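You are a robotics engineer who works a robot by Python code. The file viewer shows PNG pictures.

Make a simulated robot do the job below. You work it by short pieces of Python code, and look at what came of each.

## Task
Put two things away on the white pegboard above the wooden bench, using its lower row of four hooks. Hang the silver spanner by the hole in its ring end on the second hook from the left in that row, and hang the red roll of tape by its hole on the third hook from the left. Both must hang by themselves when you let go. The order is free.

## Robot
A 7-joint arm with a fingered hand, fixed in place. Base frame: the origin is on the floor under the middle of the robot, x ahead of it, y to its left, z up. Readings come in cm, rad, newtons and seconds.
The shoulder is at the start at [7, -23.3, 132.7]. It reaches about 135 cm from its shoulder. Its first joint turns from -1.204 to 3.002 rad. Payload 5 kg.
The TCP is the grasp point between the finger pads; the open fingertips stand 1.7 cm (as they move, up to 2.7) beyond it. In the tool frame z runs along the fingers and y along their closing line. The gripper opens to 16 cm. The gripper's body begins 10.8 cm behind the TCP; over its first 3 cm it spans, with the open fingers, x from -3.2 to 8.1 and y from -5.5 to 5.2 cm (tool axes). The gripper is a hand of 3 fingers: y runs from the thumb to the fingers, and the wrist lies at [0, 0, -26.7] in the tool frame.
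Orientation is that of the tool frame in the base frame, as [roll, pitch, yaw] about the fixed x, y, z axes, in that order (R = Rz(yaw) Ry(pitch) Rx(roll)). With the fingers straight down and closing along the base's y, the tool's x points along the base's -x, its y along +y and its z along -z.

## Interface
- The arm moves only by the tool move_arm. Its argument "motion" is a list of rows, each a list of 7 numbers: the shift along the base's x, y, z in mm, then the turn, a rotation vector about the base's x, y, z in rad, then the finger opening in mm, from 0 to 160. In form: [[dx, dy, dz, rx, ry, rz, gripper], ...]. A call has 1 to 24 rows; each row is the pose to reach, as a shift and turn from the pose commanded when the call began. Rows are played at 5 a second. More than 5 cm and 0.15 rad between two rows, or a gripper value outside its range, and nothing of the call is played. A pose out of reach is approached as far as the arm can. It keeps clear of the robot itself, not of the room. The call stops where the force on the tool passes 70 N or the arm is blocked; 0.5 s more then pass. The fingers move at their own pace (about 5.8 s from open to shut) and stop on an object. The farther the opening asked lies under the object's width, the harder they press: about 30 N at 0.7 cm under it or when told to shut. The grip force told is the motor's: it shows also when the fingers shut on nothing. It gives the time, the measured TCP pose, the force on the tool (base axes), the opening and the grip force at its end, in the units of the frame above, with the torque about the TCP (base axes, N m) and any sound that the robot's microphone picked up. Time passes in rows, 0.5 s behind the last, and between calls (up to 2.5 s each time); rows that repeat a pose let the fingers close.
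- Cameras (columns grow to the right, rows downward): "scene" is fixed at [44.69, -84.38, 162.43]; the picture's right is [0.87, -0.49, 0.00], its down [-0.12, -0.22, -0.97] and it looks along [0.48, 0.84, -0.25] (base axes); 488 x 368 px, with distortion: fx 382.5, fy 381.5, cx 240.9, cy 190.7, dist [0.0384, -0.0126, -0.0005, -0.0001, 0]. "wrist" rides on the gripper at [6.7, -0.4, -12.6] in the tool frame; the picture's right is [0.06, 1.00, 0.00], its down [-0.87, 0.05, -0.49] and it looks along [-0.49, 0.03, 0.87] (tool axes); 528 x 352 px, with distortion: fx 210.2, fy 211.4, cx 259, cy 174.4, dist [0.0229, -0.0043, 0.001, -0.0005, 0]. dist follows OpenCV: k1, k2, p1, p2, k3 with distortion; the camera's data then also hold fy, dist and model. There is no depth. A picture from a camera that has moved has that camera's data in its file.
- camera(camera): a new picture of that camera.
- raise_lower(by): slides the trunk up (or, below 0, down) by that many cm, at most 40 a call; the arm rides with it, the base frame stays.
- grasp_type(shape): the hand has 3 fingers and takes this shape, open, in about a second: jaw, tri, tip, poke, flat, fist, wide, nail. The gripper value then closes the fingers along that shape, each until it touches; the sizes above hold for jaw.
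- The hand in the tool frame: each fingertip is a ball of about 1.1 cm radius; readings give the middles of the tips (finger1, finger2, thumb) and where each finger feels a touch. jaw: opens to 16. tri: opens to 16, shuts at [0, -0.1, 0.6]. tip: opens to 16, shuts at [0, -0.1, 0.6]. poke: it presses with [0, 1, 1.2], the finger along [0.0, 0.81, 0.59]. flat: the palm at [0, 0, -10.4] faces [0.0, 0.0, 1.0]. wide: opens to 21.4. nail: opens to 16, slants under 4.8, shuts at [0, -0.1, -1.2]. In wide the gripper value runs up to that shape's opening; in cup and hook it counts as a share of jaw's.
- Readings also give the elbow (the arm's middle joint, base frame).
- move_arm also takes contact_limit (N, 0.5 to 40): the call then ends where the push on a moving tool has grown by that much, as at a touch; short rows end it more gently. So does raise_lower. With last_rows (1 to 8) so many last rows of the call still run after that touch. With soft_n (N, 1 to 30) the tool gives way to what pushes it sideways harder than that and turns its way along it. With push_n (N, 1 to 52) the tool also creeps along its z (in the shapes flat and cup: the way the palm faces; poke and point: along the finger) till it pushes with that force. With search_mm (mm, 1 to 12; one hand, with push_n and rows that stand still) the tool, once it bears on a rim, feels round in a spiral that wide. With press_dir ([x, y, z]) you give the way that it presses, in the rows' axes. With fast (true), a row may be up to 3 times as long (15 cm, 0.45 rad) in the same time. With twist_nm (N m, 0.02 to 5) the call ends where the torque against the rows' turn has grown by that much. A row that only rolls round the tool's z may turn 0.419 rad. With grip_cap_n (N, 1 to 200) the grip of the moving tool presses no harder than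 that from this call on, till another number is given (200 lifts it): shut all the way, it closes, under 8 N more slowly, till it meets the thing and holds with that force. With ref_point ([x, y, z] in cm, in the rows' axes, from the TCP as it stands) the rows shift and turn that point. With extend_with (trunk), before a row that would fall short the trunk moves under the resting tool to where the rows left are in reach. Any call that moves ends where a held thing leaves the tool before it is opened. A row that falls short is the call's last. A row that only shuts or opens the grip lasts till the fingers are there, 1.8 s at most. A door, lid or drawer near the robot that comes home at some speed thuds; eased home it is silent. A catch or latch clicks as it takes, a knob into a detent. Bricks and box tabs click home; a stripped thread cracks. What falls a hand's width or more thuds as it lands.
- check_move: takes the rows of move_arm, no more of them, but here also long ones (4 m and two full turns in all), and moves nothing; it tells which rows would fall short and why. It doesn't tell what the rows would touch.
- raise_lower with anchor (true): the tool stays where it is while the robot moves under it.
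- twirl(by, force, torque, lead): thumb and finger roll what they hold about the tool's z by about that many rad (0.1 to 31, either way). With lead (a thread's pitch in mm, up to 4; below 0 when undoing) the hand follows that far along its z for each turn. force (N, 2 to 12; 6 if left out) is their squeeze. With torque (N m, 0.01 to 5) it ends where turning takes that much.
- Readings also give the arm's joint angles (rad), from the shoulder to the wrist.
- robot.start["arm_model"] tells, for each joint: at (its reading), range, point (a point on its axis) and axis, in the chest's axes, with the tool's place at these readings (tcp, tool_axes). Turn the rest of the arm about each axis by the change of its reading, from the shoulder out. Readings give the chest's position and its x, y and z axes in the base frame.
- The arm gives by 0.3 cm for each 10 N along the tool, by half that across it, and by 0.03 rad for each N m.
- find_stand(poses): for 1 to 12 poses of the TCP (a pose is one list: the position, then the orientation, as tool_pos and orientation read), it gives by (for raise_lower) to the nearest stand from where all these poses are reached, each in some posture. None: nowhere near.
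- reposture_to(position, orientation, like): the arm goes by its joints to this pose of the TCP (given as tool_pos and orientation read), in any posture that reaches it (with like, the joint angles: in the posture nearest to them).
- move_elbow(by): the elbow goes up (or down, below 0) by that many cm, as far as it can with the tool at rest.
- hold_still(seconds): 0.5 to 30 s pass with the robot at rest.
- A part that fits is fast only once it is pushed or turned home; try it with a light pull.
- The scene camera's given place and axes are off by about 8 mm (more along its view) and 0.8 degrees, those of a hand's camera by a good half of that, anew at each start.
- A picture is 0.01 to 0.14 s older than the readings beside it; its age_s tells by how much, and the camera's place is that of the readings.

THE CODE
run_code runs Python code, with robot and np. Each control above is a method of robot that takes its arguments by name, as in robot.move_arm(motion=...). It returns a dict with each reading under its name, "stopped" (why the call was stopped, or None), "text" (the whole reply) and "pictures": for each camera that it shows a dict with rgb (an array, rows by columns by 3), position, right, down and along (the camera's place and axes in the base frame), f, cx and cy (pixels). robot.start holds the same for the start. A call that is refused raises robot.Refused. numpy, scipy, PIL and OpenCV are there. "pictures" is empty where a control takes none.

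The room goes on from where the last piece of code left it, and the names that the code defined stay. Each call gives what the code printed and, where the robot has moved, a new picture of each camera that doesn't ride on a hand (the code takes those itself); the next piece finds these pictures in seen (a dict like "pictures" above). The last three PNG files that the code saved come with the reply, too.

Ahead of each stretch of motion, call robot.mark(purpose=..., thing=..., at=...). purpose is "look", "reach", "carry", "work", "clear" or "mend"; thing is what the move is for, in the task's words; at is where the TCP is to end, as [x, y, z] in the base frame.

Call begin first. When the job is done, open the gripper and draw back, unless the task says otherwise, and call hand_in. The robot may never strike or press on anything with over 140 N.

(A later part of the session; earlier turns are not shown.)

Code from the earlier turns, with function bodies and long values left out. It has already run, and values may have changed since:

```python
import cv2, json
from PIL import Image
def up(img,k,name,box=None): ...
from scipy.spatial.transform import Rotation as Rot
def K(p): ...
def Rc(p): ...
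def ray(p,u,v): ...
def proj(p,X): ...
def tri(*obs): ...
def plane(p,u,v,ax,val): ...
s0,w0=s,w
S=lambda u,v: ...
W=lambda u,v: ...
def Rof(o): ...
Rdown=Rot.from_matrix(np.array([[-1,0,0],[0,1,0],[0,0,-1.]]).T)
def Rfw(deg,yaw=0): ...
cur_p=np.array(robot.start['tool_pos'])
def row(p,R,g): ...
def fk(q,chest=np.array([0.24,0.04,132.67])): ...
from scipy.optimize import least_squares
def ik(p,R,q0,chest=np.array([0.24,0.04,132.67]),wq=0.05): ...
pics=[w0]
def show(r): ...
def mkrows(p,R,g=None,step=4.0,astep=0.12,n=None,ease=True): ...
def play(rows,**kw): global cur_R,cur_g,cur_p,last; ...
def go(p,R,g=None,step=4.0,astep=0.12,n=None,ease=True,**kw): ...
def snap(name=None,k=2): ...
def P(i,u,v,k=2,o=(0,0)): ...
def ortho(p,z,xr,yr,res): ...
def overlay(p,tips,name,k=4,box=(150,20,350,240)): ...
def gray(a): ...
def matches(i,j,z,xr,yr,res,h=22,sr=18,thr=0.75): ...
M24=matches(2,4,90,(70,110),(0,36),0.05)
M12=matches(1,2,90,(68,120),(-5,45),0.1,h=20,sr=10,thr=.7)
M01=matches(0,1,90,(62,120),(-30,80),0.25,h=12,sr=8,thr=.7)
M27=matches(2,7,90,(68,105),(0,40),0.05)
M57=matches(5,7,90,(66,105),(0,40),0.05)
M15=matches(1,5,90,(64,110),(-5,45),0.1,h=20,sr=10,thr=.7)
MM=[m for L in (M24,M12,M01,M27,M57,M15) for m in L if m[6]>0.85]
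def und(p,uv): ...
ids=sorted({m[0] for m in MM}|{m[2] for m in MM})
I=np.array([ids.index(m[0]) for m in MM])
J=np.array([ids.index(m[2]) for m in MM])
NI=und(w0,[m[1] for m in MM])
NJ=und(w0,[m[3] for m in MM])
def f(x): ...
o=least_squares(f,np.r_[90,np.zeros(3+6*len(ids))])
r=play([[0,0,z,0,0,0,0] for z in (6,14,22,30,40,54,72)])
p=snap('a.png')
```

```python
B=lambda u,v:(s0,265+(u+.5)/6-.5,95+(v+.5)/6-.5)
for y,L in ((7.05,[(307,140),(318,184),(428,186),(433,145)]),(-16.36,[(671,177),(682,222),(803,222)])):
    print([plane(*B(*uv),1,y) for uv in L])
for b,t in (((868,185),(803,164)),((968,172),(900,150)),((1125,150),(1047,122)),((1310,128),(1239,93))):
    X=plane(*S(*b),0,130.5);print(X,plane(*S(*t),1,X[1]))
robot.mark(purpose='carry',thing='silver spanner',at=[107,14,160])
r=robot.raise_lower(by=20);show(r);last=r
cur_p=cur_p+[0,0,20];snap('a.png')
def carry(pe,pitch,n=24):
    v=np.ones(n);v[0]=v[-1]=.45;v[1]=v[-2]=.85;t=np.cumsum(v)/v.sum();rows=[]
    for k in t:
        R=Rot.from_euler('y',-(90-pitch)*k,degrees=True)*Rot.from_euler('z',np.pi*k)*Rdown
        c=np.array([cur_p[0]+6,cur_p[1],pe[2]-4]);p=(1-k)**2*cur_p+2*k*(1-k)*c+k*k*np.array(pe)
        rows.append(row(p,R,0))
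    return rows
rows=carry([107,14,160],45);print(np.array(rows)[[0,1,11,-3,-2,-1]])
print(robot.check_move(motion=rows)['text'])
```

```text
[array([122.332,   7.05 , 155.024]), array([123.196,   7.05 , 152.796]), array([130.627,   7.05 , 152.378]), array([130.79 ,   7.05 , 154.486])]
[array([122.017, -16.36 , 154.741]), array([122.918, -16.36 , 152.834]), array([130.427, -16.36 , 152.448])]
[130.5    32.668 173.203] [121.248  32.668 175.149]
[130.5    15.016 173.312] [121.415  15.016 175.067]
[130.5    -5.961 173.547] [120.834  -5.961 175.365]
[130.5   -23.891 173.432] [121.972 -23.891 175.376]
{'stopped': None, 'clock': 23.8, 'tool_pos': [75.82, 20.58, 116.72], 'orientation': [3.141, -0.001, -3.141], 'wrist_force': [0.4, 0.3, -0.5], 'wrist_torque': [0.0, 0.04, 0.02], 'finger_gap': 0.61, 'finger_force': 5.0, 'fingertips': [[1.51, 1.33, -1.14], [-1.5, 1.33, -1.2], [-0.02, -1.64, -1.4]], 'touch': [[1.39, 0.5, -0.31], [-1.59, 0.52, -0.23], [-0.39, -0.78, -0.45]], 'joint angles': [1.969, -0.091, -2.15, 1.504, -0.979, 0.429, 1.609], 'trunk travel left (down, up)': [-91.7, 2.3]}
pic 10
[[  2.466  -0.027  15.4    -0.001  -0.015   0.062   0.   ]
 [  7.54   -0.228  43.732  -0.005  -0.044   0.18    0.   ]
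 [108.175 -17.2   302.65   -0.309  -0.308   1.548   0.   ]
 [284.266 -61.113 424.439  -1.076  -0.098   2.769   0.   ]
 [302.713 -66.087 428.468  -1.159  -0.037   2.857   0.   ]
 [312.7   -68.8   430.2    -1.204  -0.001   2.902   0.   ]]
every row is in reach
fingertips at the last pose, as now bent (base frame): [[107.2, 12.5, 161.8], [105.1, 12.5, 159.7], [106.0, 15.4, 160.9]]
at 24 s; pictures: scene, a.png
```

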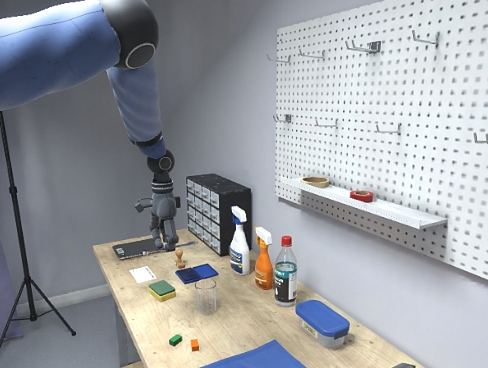

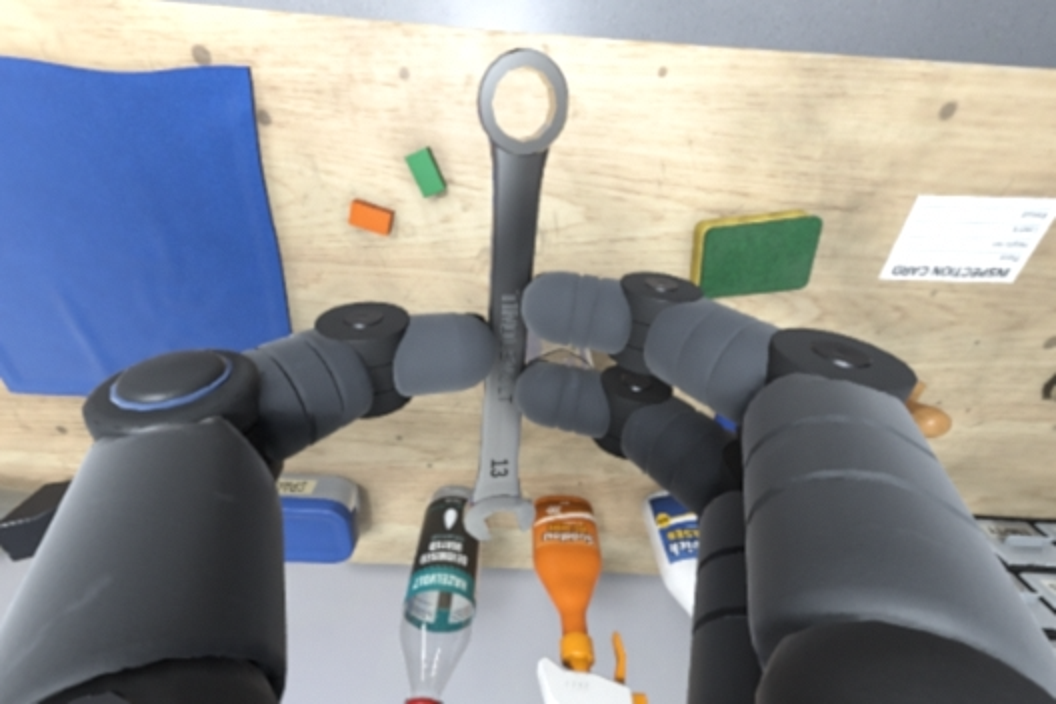

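```python
r=play(rows);p=snap('a.png',3);print(p['position'])
```

```text
{'stopped': None, 'clock': 29.3, 'tool_pos': [107.05, 13.79, 159.96], 'orientation': [-3.133, -0.788, -0.006], 'wrist_force': [-0.1, 0.4, 0.5], 'wrist_torque': [-0.01, 0.0, 0.0], 'finger_gap': 0.41, 'finger_force': 5.0, 'fingertips': [[1.49, 1.32, -1.11], [-1.51, 1.3, -1.08], [0.02, -1.45, -1.33]], 'touch': [[1.48, 0.62, -0.04], [-1.64, 0.6, -0.03], [-0.48, -0.72, -0.33]], 'joint angles': [2.293, -0.065, -2.204, 1.129, -0.96, 0.19, -1.861], 'trunk travel left (down, up)': [-91.7, 2.3]}
pic 11
[102.83  13.95 173.66]
at 29 s; pictures: scene, a.png
```

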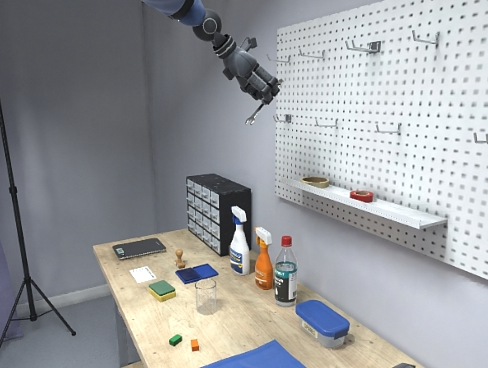

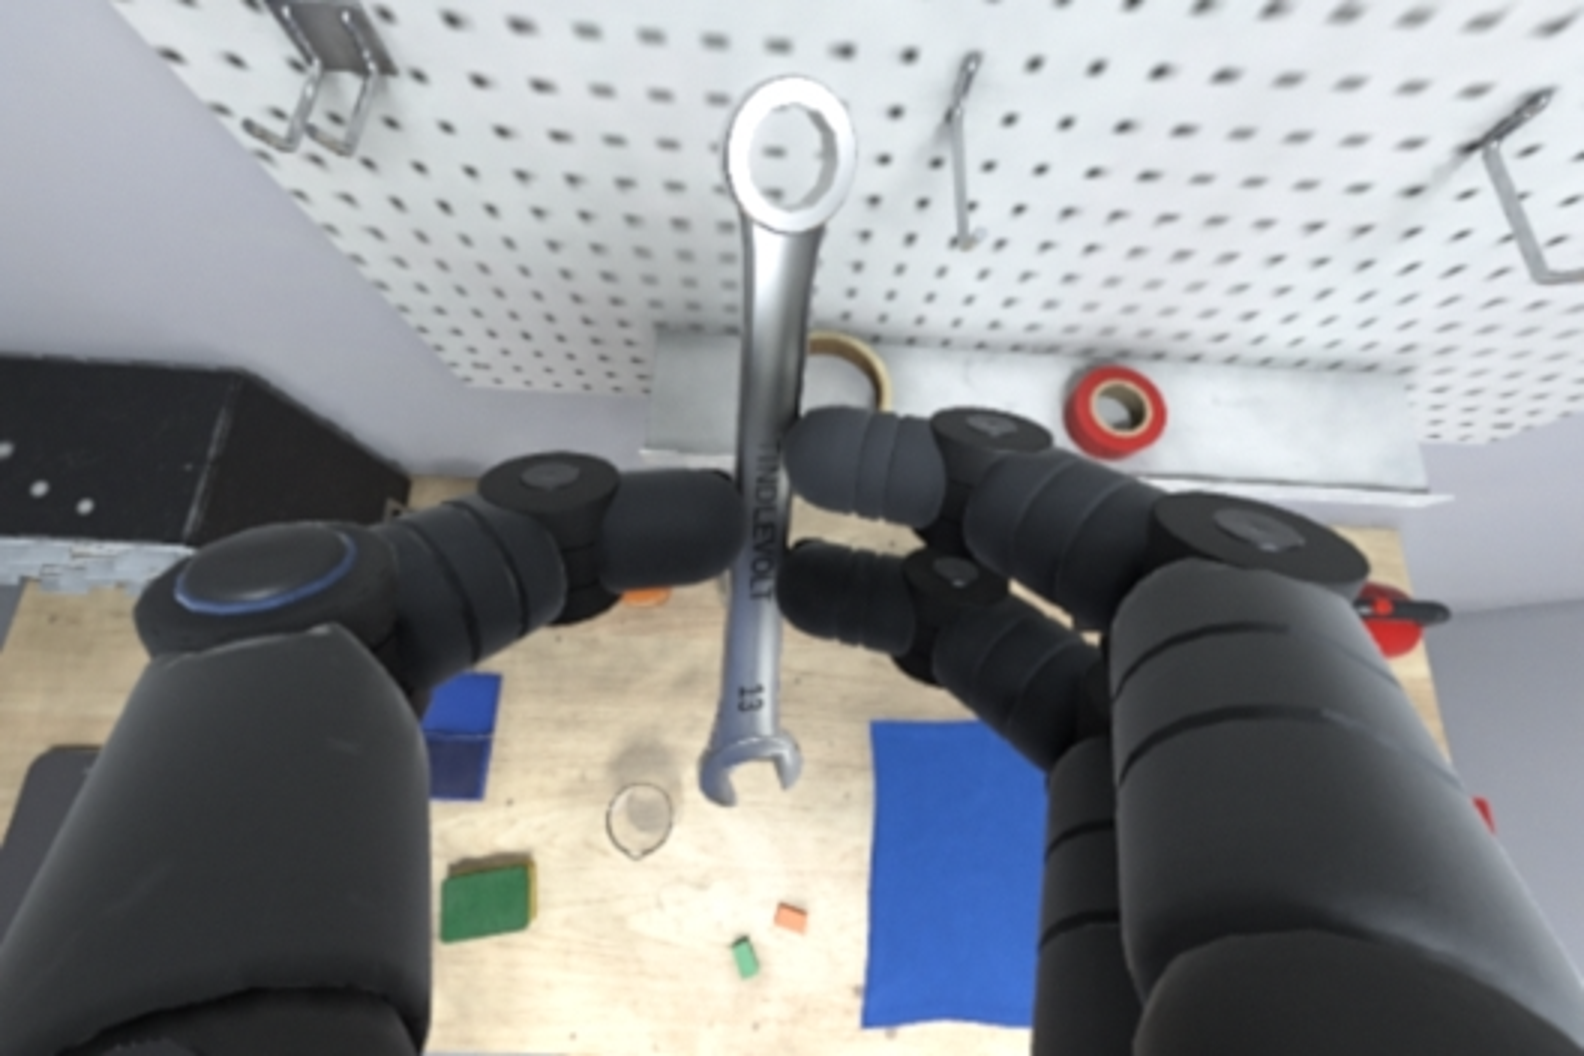

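```python
def crop(p,box,k): return np.array(Image.fromarray(p['rgb']).crop(box).resize(((box[2]-box[0])*k,(box[3]-box[1])*k),Image.BICUBIC))
snap()
Image.fromarray(np.hstack([crop(pics[i],(235,18,291,88),8) for i in (8,10,12)])).save('a.png')
Image.fromarray(np.hstack([(255*(crop(pics[i],(225,120,281,280),6)/255.)**.6).astype(np.uint8) for i in (8,10,11,12)])).save('b.png')
up(pics[12]['rgb'],10,'c.png',(295,8,355,98))
print(tri(P(11,976,235,3),B(307,140)),tri(P(11,964,243,3),B(318,184)),tri(P(11,955,112,3),B(428,186)))
print(robot.camera(camera='wrist')['text'])
```

```text
pic 12
(array([120.597,   6.062, 154.507]), [0.93, 0.93]) (array([121.628,   5.993, 152.49 ]), [0.67, 0.67]) (array([128.973,   5.981, 151.993]), [0.72, 0.72])
taken
at 29 s; pictures: a.png, b.png, c.png
```

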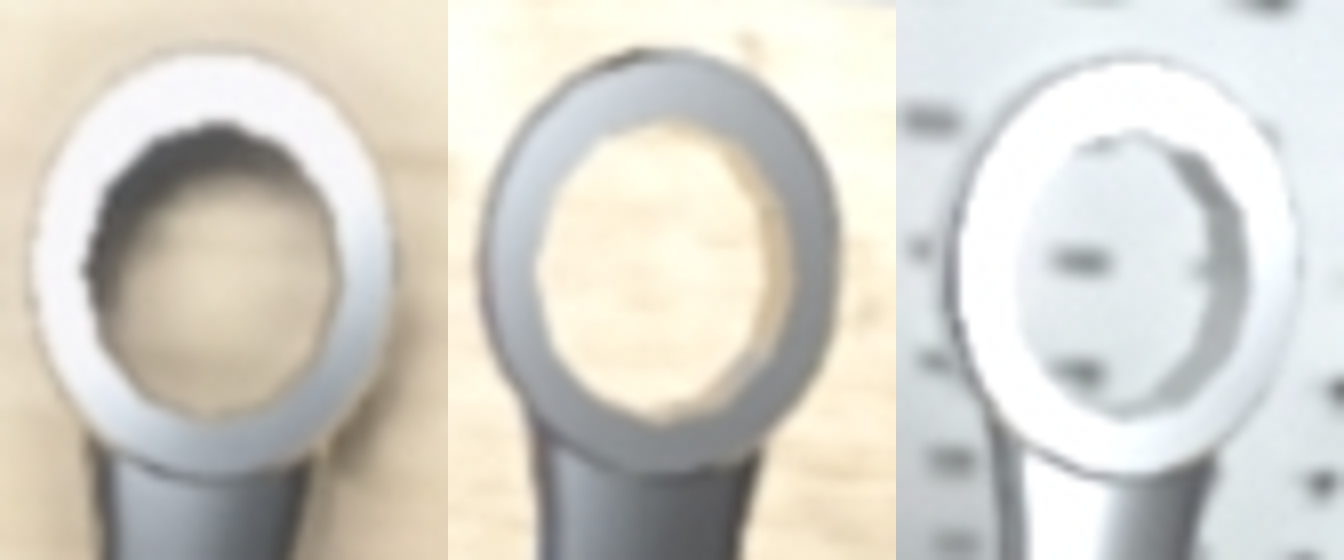

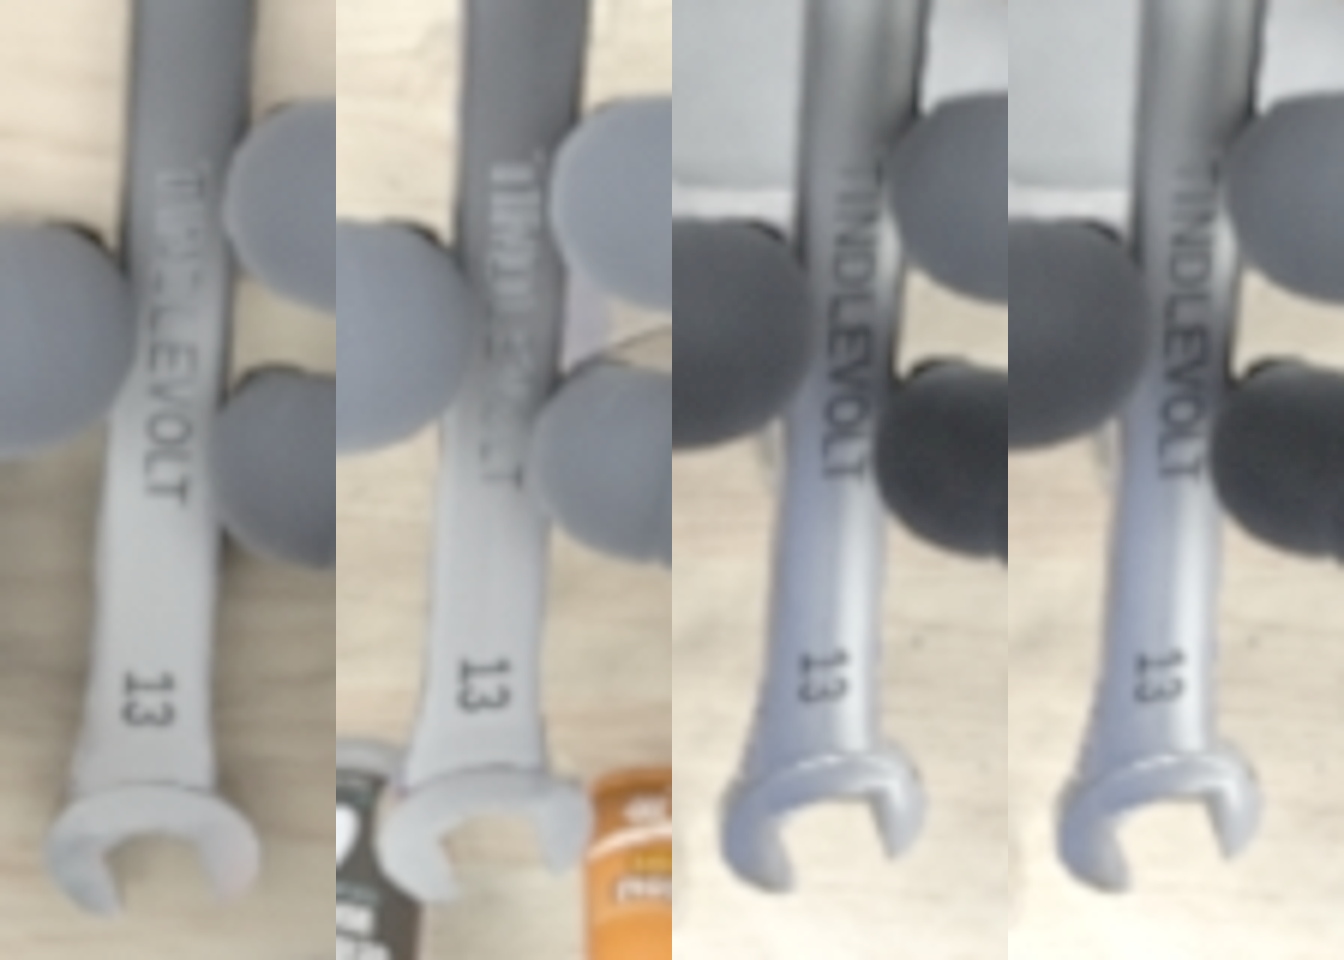

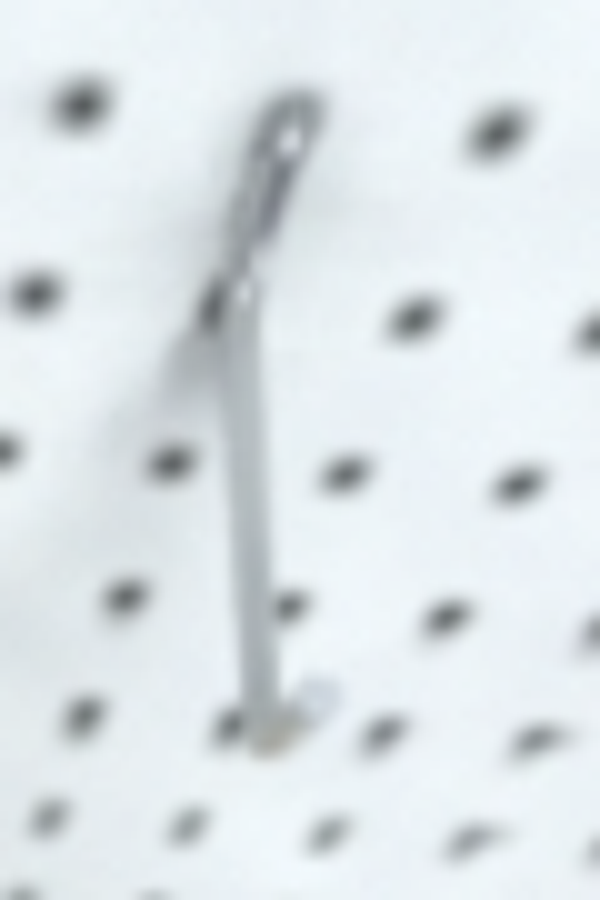

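```python
from scipy import ndimage as ndi
def orthoX(p,x,yr,zr,res):
    Z,Y=np.meshgrid(np.arange(zr[1],zr[0],-res),np.arange(yr[1],yr[0],-res),indexing='ij')
    uv=proj(p,np.c_[np.full(Y.size,x),Y.ravel(),Z.ravel()]).reshape(*Y.shape,2).astype(np.float32)
    return cv2.remap(p['rgb'],uv[...,0],uv[...,1],cv2.INTER_CUBIC)
Image.fromarray(orthoX(pics[12],129,(-30,42),(118,158),0.05)).save('a.png')
Image.fromarray(orthoX(s0,129,(-30,42),(118,158),0.05)).save('b.png')
```

```text
at 29 s; pictures: a.png, b.png
```

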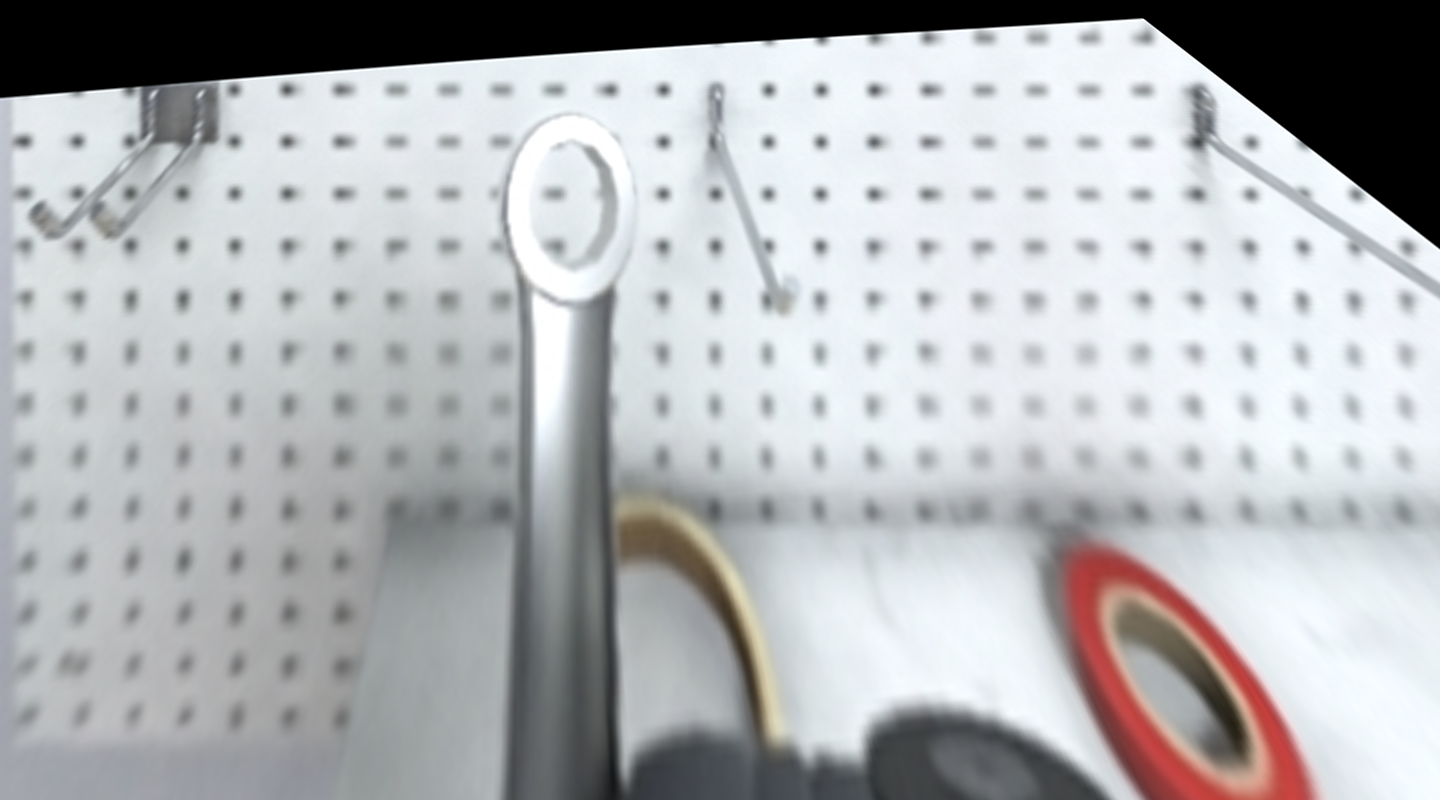

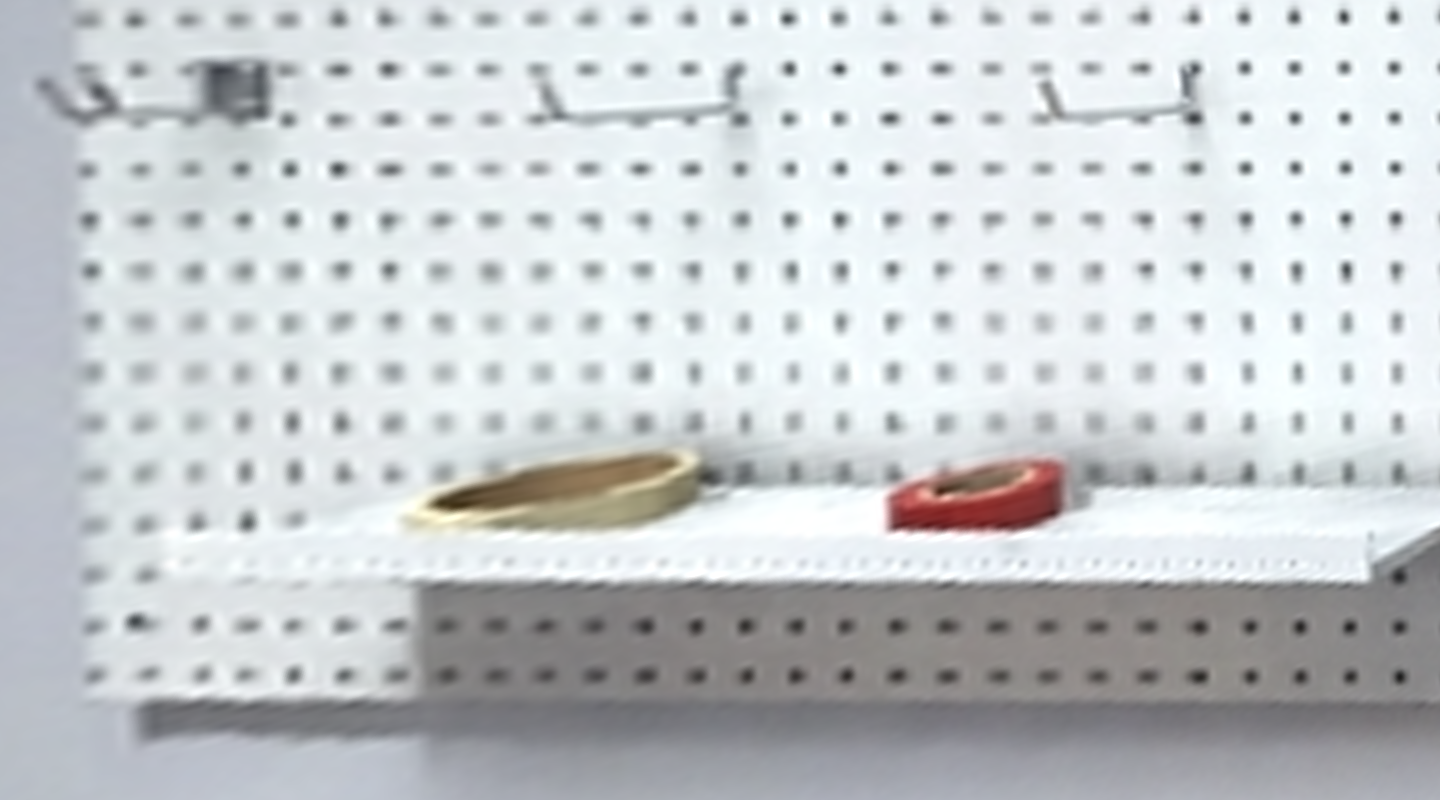

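```python
def holes(p,x,y0,z0,py,pz,ir,jr):
    res=0.05;yr=(y0-py*(ir[1]+1),y0-py*(ir[0]-1));zr=(z0+pz*(jr[0]-1),z0+pz*(jr[1]+1))
    g=cv2.cvtColor(orthoX(p,x,yr,zr,res),cv2.COLOR_RGB2GRAY).astype(float);out=[];h=19
    yy,xx=np.mgrid[-h:h+1,-h:h+1];edge=np.maximum(abs(yy),abs(xx))>=h-1
    for i in range(ir[0],ir[1]+1):
        for j in range(jr[0],jr[1]+1):
            c=(yr[1]-(y0-py*i))/res;r_=(zr[1]-(z0+pz*j))/res;ok=True
            for it in range(3):
                ci,ri=int(round(c)),int(round(r_));w_=g[ri-h:ri+h+1,ci-h:ci+h+1]
                if w_.shape!=yy.shape: ok=False;break
                bg=np.median(w_[edge]);d=bg-w_;m=np.clip(d-.3*d.max(),0,None)
                if bg<150 or d.max()<35: ok=False;break
                c=ci+(m*xx).sum()/m.sum();r_=ri+(m*yy).sum()/m.sum()
            if ok and np.ptp(w_[edge])<26:
                out.append((i,j,*proj(p,[x,yr[1]-c*res,zr[1]-r_*res])[0]))
    return np.array(out)
H={12:holes(pics[12],129,6.2,150.9,2.665,2.62,(-13,13),(-6,2)),'s':holes(s0,129,5.0,152.1,2.52,2.52,(-12,14),(-6,8))}
print({k:len(v) for k,v in H.items()})
pics.append(s0);SI=len(pics)-1;H[SI]=H.pop('s')
Mx=matches(1,12,90.4,(62,110),(-5,70),0.2,h=12,sr=9,thr=.75);Ms=matches(1,SI,90,(62,120),(-25,75),0.25,h=12,sr=18,thr=.75)
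print(len(Mx),np.median([m[5] for m in Mx],0),len(Ms),np.median([m[5] for m in Ms],0))
def keep(L,t): 
    md=np.median([m[5] for m in L],0);return [m for m in L if np.linalg.norm(m[5]-md)<t]
MB=MM[::3]+keep(Mx,.6)+keep(Ms,1.5)
off0=np.array([6.65,-0.47,-12.69])
def basepose(i):
    p=pics[i]
    if 'tp' not in p: return np.array(p['position']),Rc(p)
    return (p['position']+p['tp']+p['tR'].apply(off0))/2,Rc(p)
def BA():
    global sol,cams,ids
    ids=sorted({m[0] for m in MB}|{m[2] for m in MB}|set(H))
    I=np.array([ids.index(m[0]) for m in MB]);J=np.array([ids.index(m[2]) for m in MB])
    NI=np.vstack([und(pics[m[0]],m[1]) for m in MB]);NJ=np.vstack([und(pics[m[2]],m[3]) for m in MB])
    NH={k:und(pics[k],v[:,2:]) for k,v in H.items()};bp=[basepose(i) for i in ids]
    sg=np.array([max(np.linalg.norm(m[4]-pics[k]['position'])/pics[k]['f'] for k in (m[0],m[2]))*.6 for m in MB])
    def poses(x):
        d=x[13:].reshape(-1,6);dR=Rot.from_rotvec(x[3:6]).as_matrix();C=[];Rs=[]
        for k,i in enumerate(ids):
            c,R=bp[k]
            if i!=SI: c=c+pics[i]['tR'].apply(x[:3]);R=R@dR
            C.append(c+d[k,:3]);Rs.append(Rot.from_rotvec(d[k,3:]).as_matrix()@R)
        return np.array(C),np.array(Rs),d
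    def f(x):
        C,Rs,d=poses(x);E=[]
        def hit(I,N):
            D=np.einsum('nij,nj->ni',Rs[I],N);return C[I]+D*((x[6]-C[I][:,2])/D[:,2])[:,None]
        E.append(((hit(I,NI)-hit(J,NJ))[:,:2]/sg[:,None]).ravel())
        for k,v in H.items():
            X=np.c_[x[7]+x[12]*v[:,0]*2.54,x[8]-x[10]*v[:,0],x[9]+x[11]*v[:,1]];kk=ids.index(k)
            Y=(X-C[kk])@Rs[kk];s_=np.sqrt(.3**2+(.08*pics[k]['f']/Y[:,2:])**2)
            E.append(((Y[:,:2]/Y[:,2:]-NH[k][:,:2])*pics[k]['f']/s_).ravel())
        e=np.concatenate(E);e=e/np.sqrt(np.sqrt(1+e**2))
        sp=np.array([[.6]*3+[.012]*3 if i==SI else [.06]*3+[.001]*3 for i in ids])
        return np.r_[e,x[:3]/.35,x[3:6]/.006,(x[6]-90.02)/.08,(x[10]-2.54)/.03,(x[11]-2.54)/.03,x[12]/.01,(d/sp).ravel()]
    o=least_squares(f,np.r_[np.zeros(6),90,128.2,6.4,151.8,2.54,2.54,0,np.zeros(6*len(ids))],x_scale='jac');sol=o.x
    C,Rs,d=poses(sol);cams={}
    for k,i in enumerate(ids): cams[i]={**pics[i],'position':C[k],'right':Rs[k][:,0],'down':Rs[k][:,1],'along':Rs[k][:,2]}
    sd=np.sqrt(np.diag(np.linalg.inv(o.jac.T@o.jac)))
    print('mount',sol[:3],sd[:3],sol[3:6]*57.3,'rest',sol[6:13],sd[6:13],'rms',np.std(o.fun));print(ids);print(d*[1,1,1,57.3,57.3,57.3])
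BA()
def Q(i,u,v,k=1,o=(0,0)): return (cams[i],o[0]+(u+.5)/k-.5,o[1]+(v+.5)/k-.5)
for a,b in (((318,697),(307,140)),((268,735),(318,184)),((238,300),(428,186))): print(tri(Q(12,*a,10,(295,8)),Q(SI,*b,6,(265,95))))
up(s0['rgb'],14,'a.png',(308,110,408,140))
```

```text
{12: 142, 's': 353}
14 [1.518 0.686 0.   ] 26 [ 3.065 -0.162  0.   ]
mount [-0.326  0.366  0.387] [0.099 0.065 0.095] [-0.444 -0.023 -0.09 ] rest [ 90.051 127.577   6.387 151.294   2.54    2.538  -0.   ] [0.077 0.082 0.088 0.109 0.004 0.005 0.002] rms 0.34192469935848374
[0, 1, 2, 4, 5, 7, 12, 13]
[[-0.001 -0.011  0.007 -0.017 -0.008 -0.015]
 [-0.01  -0.    -0.015 -0.007  0.002  0.046]
 [ 0.017 -0.01   0.009 -0.003 -0.018  0.009]
 [-0.002 -0.027 -0.026  0.004  0.024 -0.04 ]
 [ 0.055  0.054 -0.012  0.012 -0.011  0.023]
 [-0.051 -0.002  0.017  0.003  0.014 -0.007]
 [-0.007 -0.008  0.005  0.004  0.015 -0.015]
 [-0.244  0.459 -0.305  0.183  0.526  0.645]]
(array([119.187,   6.408, 154.377]), [0.15, 0.15])
(array([120.158,   6.371, 152.322]), [0.05, 0.05])
(array([127.202,   6.32 , 151.794]), [0.05, 0.05])
at 29 s; pictures: a.png
```

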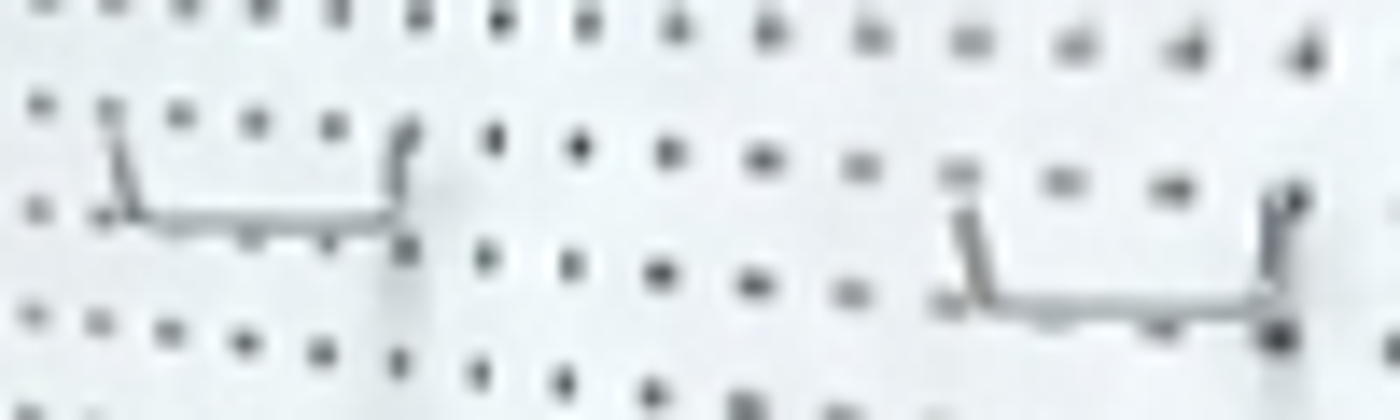

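```python
for y,L in ((6.39,[(117,135),(135,219),(392,220)]),(6.39-22.86,[(964,208),(986,306),(1270,308)])):
    print([plane(*Q(SI,*uv,14,(308,110)),1,y) for uv in L])
def toolcam():
    Rt=np.mean([pics[i]['tR'].inv().as_matrix()@Rc(pics[i]) for i in range(len(pics)) if 'tR' in pics[i]],0)
    Rt=Rot.from_matrix(Rt).as_matrix()@Rot.from_rotvec(sol[3:6]).as_matrix()
    return {**w0,'position':off0+sol[:3],'right':Rt[:,0],'down':Rt[:,1],'along':Rt[:,2]}
TC=toolcam();print(TC['position'])
T=lambda u,v,k=1,o=(0,0):(TC,o[0]+(u+.5)/k-.5,o[1]+(v+.5)/k-.5)
pts=np.array([plane(*T(u,v,8,(235,18)),2,-.58) for u,v in ((232,56),(232,474),(62,265),(404,265),(238,130),(232,420),(120,275),(354,275))]);print(pts)
near=np.array([pts[[0,1,4,5],0].mean(),pts[[2,3,6,7],1].mean(),-.58]);ring=near+.3*np.array([0,-np.sin(.31),np.cos(.31)]);print(ring)
tip=np.array([119.35,6.39,154.05]);bend=np.array([120.17,6.39,152.3]);base=np.array([127.2,6.39,151.8]);ut=(tip-bend)/np.linalg.norm(tip-bend)
R=Rfw(55);tgt=tip+2.5*ut-R.apply(ring);print(tgt)
print(robot.check_move(motion=[row(tgt,R,0),row(bend-Rfw(35).apply(ring),Rfw(35),0),row([124,6.39,152]-Rfw(5).apply(ring),Rfw(5),0)])['text'])
robot.mark(purpose='carry',thing='silver spanner',at=tgt.tolist())
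r=go(tgt,R,0,step=2.2);p=snap('a.png',3)
up(robot.camera(camera='scene')['pictures']['scene']['rgb'],10,'b.png',(270,85,360,155))
```

```text
[array([119.39 ,   6.39 , 154.105]), array([119.972,   6.39 , 152.319]), array([127.153,   6.39 , 151.933])]
[array([119.309, -16.47 , 154.047]), array([120.051, -16.47 , 152.302]), array([127.333, -16.47 , 151.833])]
[  6.324  -0.104 -12.303]
[[ 7.412  0.022 -0.58 ]
 [ 5.284  0.179 -0.58 ]
 [ 6.342 -0.92  -0.58 ]
 [ 6.471  1.124 -0.58 ]
 [ 7.071  0.082 -0.58 ]
 [ 5.587  0.156 -0.58 ]
 [ 6.314 -0.571 -0.58 ]
 [ 6.402  0.831 -0.58 ]]
[ 6.339  0.024 -0.294]
[113.266   6.414 152.437]
every row is in reach
fingertips at the last pose, as now bent (base frame): [[122.8, 4.9, 147.1], [122.6, 4.9, 144.1], [122.5, 7.7, 145.7]]
{'stopped': None, 'clock': 31.2, 'tool_pos': [113.39, 6.03, 152.26], 'orientation': [-3.137, -0.612, 0.0], 'wrist_force': [-0.9, 0.7, -1.2], 'wrist_torque': [-0.02, -0.02, 0.01], 'finger_gap': 0.41, 'finger_force': 4.8, 'fingertips': [[1.49, 1.32, -1.11], [-1.51, 1.3, -1.08], [0.02, -1.45, -1.33]], 'touch': [[1.37, 0.6, -0.01], [-1.57, 0.68, -0.1], [-0.32, -0.7, -0.22]], 'joint angles': [2.119, -0.038, -2.175, 0.867, -1.044, 0.319, -2.128], 'trunk travel left (down, up)': [-91.7, 2.3]}
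pic 14
at 31 s; pictures: scene, a.png, b.png
```

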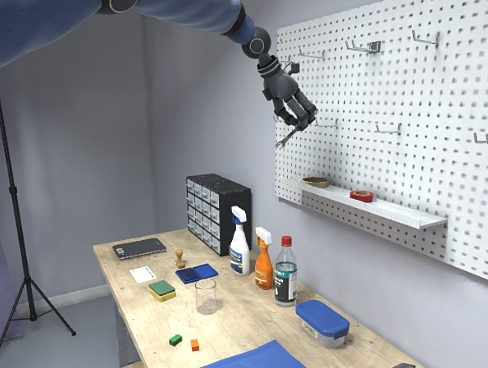

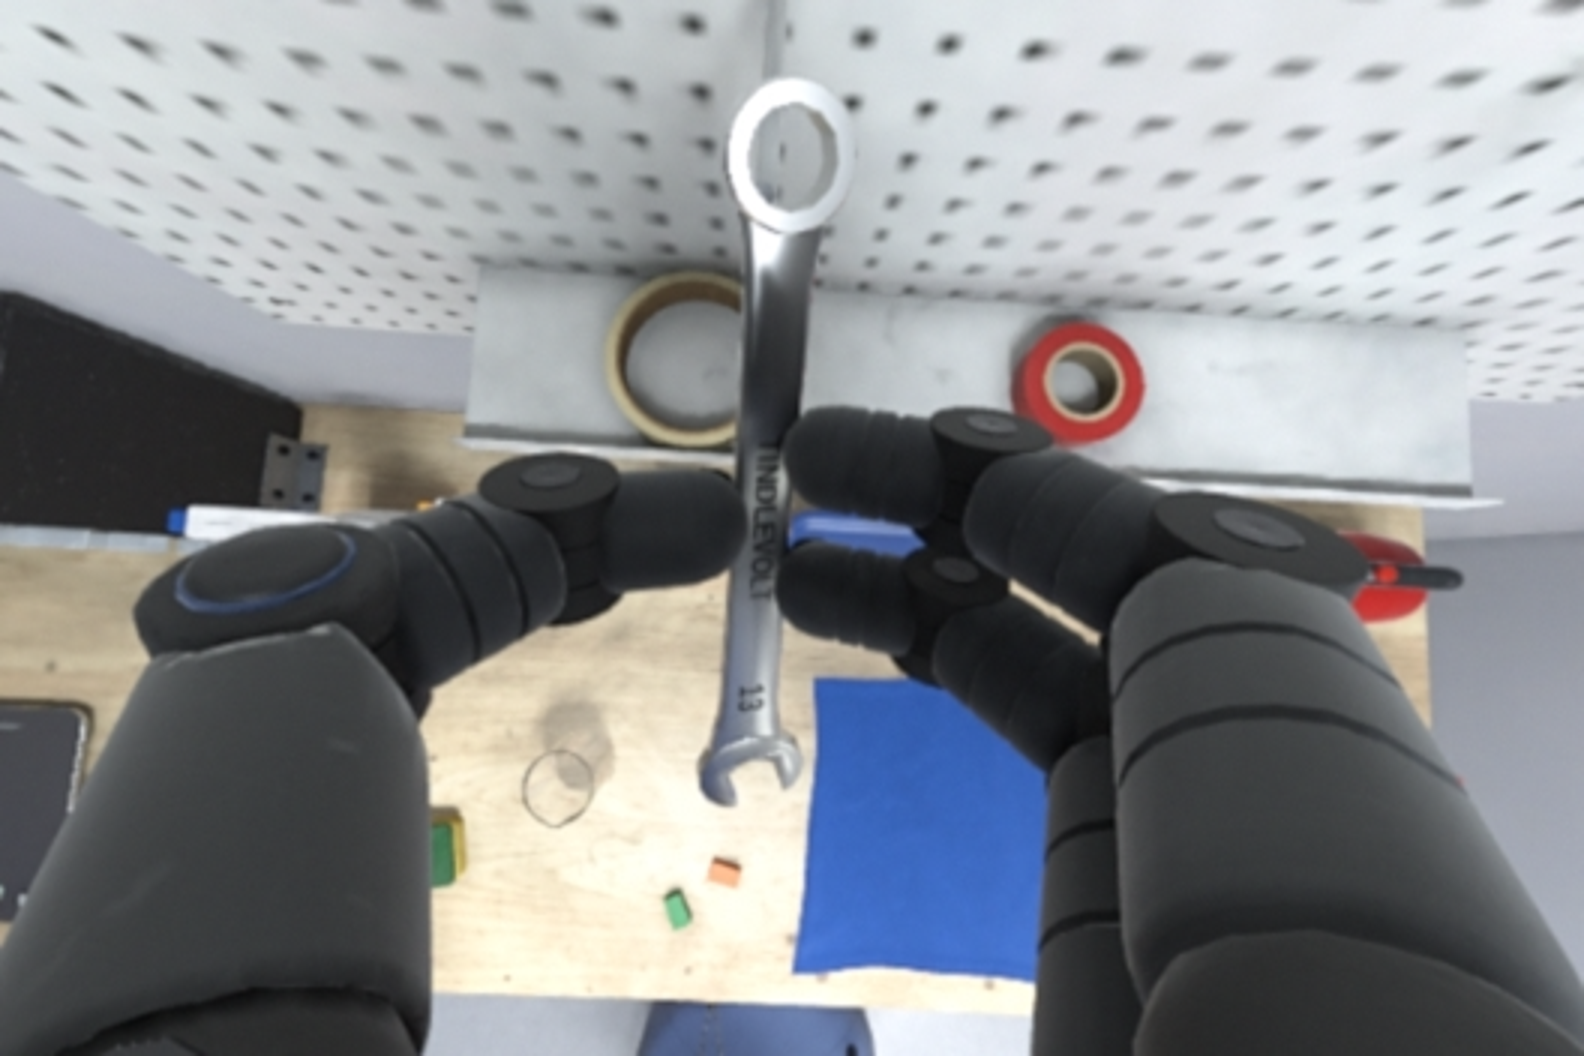

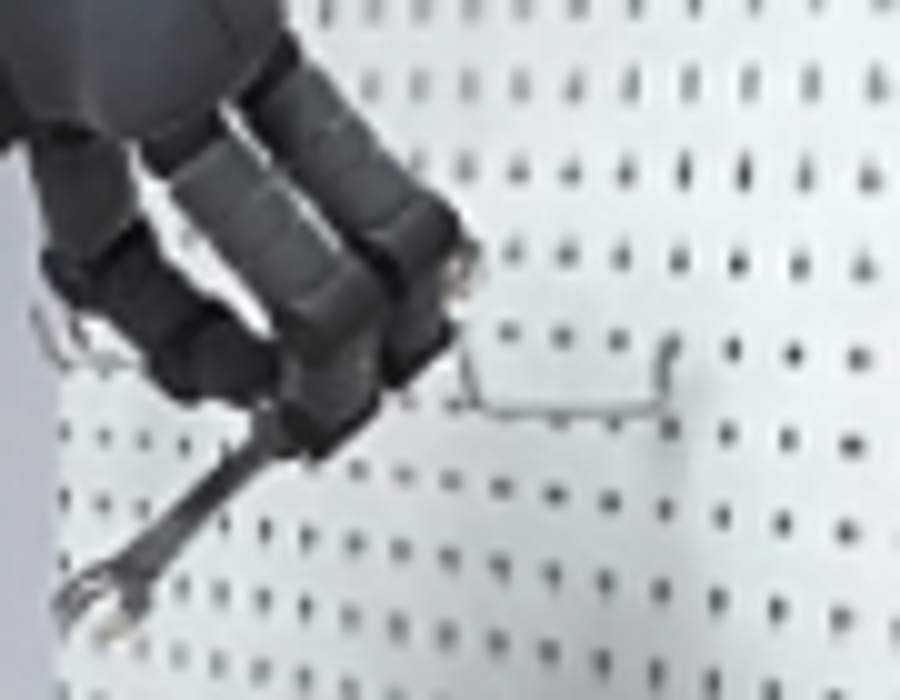

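```python
def calcam(i):
    c,R=basepose(i);c=c+pics[i]['tR'].apply(sol[:3]);R=R@Rot.from_rotvec(sol[3:6]).as_matrix()
    return {**pics[i],'position':c,'right':R[:,0],'down':R[:,1],'along':R[:,2]}
def addpic(i):
    H[i]=holes(calcam(i),*sol[7:12],(-13,20),(-6,6));print(len(H[i]));BA()
def toolpose(i):
    R=Rot.from_matrix(Rc(cams[i])@Rc(TC).T);return cams[i]['position']-R.apply(TC['position']),R
addpic(14);tp,tR=toolpose(14);print(tp,cur_p,pics[14]['tp'],tp+tR.apply(ring),tip+2.5*ut)
def mark(p,box,k,pts,name,stretch=None):
    im=crop(p,box,k)
    if stretch: im=np.clip((im.astype(float)-stretch[0])*255/(stretch[1]-stretch[0]),0,255).astype(np.uint8)
    for X in pts:
        u=proj(p,X)[0];cv2.circle(im,(int((u[0]-box[0]+.5)*k),int((u[1]-box[1]+.5)*k)),3,(255,0,0),-1)
    Image.fromarray(im).save(name)
mark(cams[14],(230,0,300,95),10,[tip,bend,bend*.75+base*.25,bend*.5+base*.5,tp+tR.apply(ring)],'a.png',(110,250))
def scam(): return {**cams[SI],'rgb':np.mean([robot.camera(camera='scene')['pictures']['scene']['rgb'] for _ in range(3)],0).astype(np.uint8)}
mark(scam(),(300,100,345,135),20,[tip,bend,base,tp+tR.apply(ring)],'b.png')
```

```text
code18:5: RuntimeWarning: overflow encountered in cast
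  uv=proj(p,np.c_[np.full(Y.size,x),Y.ravel(),Z.ravel()]).reshape(*Y.shape,2).astype(np.float32)
96
mount [-0.304  0.397  0.39 ] [0.092 0.057 0.094] [-0.445 -0.053 -0.091] rest [ 90.053 127.569   6.39  151.32    2.539   2.54    0.   ] [0.076 0.076 0.079 0.103 0.004 0.004 0.002] rms 0.3524949419490593
[0, 1, 2, 4, 5, 7, 12, 13, 14]
[[-0.001 -0.006  0.006 -0.01  -0.007 -0.01 ]
 [-0.011  0.005 -0.014 -0.003  0.002  0.049]
 [ 0.016 -0.01   0.012 -0.004 -0.019  0.01 ]
 [-0.002 -0.032 -0.023  0.007  0.023 -0.043]
 [ 0.056  0.052 -0.011  0.01  -0.012  0.022]
 [-0.049 -0.005  0.019  0.004  0.014 -0.009]
 [-0.022  0.005  0.014 -0.01   0.025 -0.001]
 [-0.334  0.46  -0.267  0.179  0.526  0.619]
 [ 0.018 -0.013 -0.018  0.025 -0.011 -0.012]]
[113.505   5.992 152.335] [113.266   6.414 152.437] [113.39   6.03 152.26] [118.528   5.964 156.213] [118.289   6.39  156.314]
at 31 s; pictures: a.png, b.png
```

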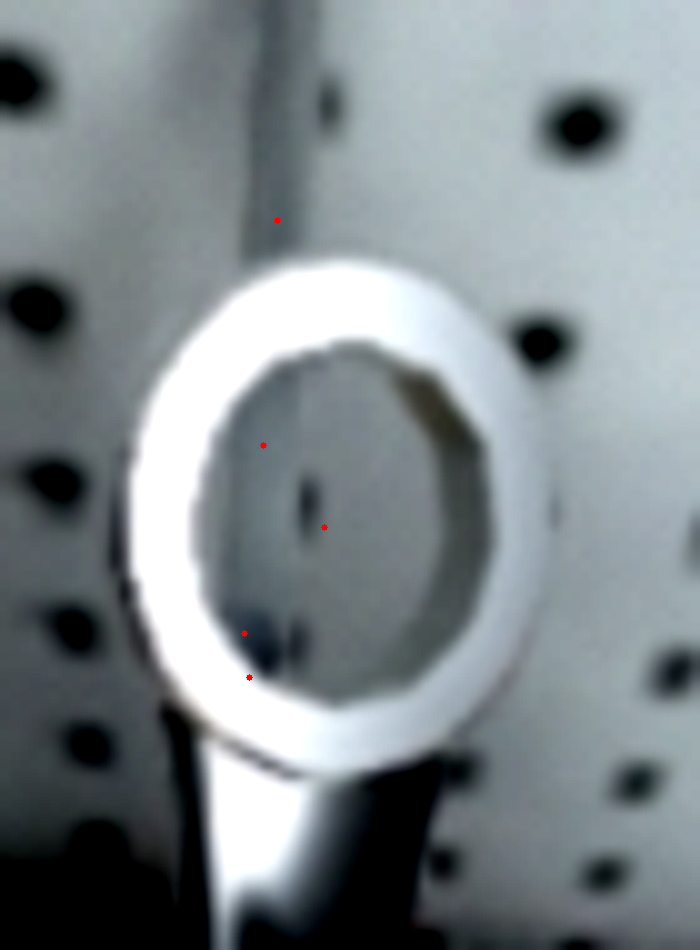

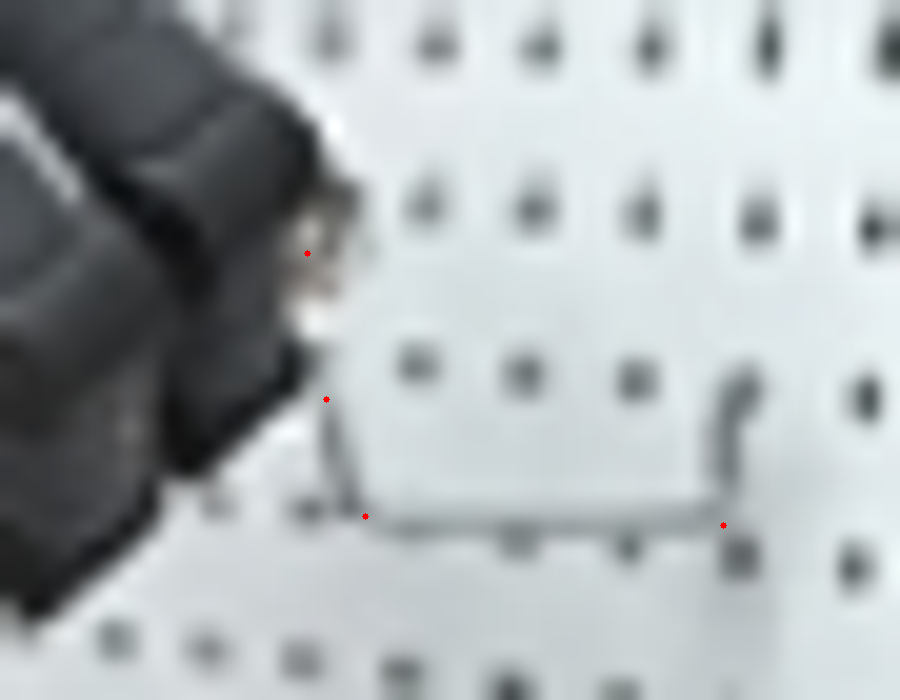

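```python
cur_p,cur_R=tp,tR
tip=np.array([119.33,6.36,154.05]);bend=np.array([120.1,6.36,152.3]);base=np.array([127.2,6.36,151.85]);ut=(tip-bend)/np.linalg.norm(tip-bend)
R=Rfw(55);tgt=tip+0.6*ut-R.apply(ring)
robot.mark(purpose='carry',thing='silver spanner',at=[123.8,6.4,145.7])
r=go(tgt,R,0,step=.7);p=snap();i=len(pics)-1
addpic(i);tp,tR=toolpose(i);print(tp,cur_p,tp+tR.apply(ring),tip+.6*ut)
mark(cams[i],(230,0,300,95),10,[tip,bend,bend*.75+base*.25,bend*.5+base*.5,tp+tR.apply(ring)],'a.png',(90,250))
mark(scam(),(300,100,345,135),20,[tip,bend,base,tp+tR.apply(ring)],'b.png')
```

```text
{'stopped': None, 'clock': 33.2, 'tool_pos': [113.82, 6.67, 150.7], 'orientation': [-3.138, -0.611, 0.002], 'wrist_force': [0.8, -0.4, -0.3], 'wrist_torque': [0.02, 0.01, 0.0], 'finger_gap': 0.4, 'finger_force': 4.9, 'fingertips': [[1.49, 1.32, -1.11], [-1.51, 1.3, -1.08], [0.02, -1.45, -1.33]], 'touch': [[1.43, 0.46, -0.1], [-1.48, 0.55, -0.21], [-0.31, -0.66, -0.16]], 'joint angles': [2.098, -0.047, -2.178, 0.86, -1.031, 0.305, -2.122], 'trunk travel left (down, up)': [-91.7, 2.3]}
pic 15
82
mount [-0.318  0.412  0.402] [0.089 0.055 0.093] [-0.441 -0.087 -0.093] rest [ 90.047 127.588   6.391 151.326   2.539   2.541   0.001] [0.076 0.074 0.076 0.102 0.004 0.004 0.002] rms 0.363495396423075
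[0, 1, 2, 4, 5, 7, 12, 13, 14, 15]
[[-0.001 -0.     0.006 -0.002 -0.008 -0.004]
 [-0.011  0.011 -0.015 -0.     0.001  0.055]
 [ 0.015 -0.009  0.014 -0.006 -0.019  0.012]
 [-0.004 -0.036 -0.02   0.01   0.022 -0.045]
 [ 0.056  0.05  -0.011  0.008 -0.013  0.021]
 [-0.049 -0.01   0.02   0.006  0.013 -0.012]
 [-0.006  0.001  0.031 -0.036  0.02   0.022]
 [-0.318  0.426 -0.252  0.176  0.527  0.63 ]
 [ 0.041 -0.012 -0.004 -0.002 -0.019  0.017]
 [-0.039  0.003 -0.034  0.064  0.007 -0.057]]
[113.936   6.513 150.689] [114.065   6.384 150.722] [118.955   6.494 154.571] [119.088   6.36  154.599]
at 33 s; pictures: scene, a.png, b.png
```

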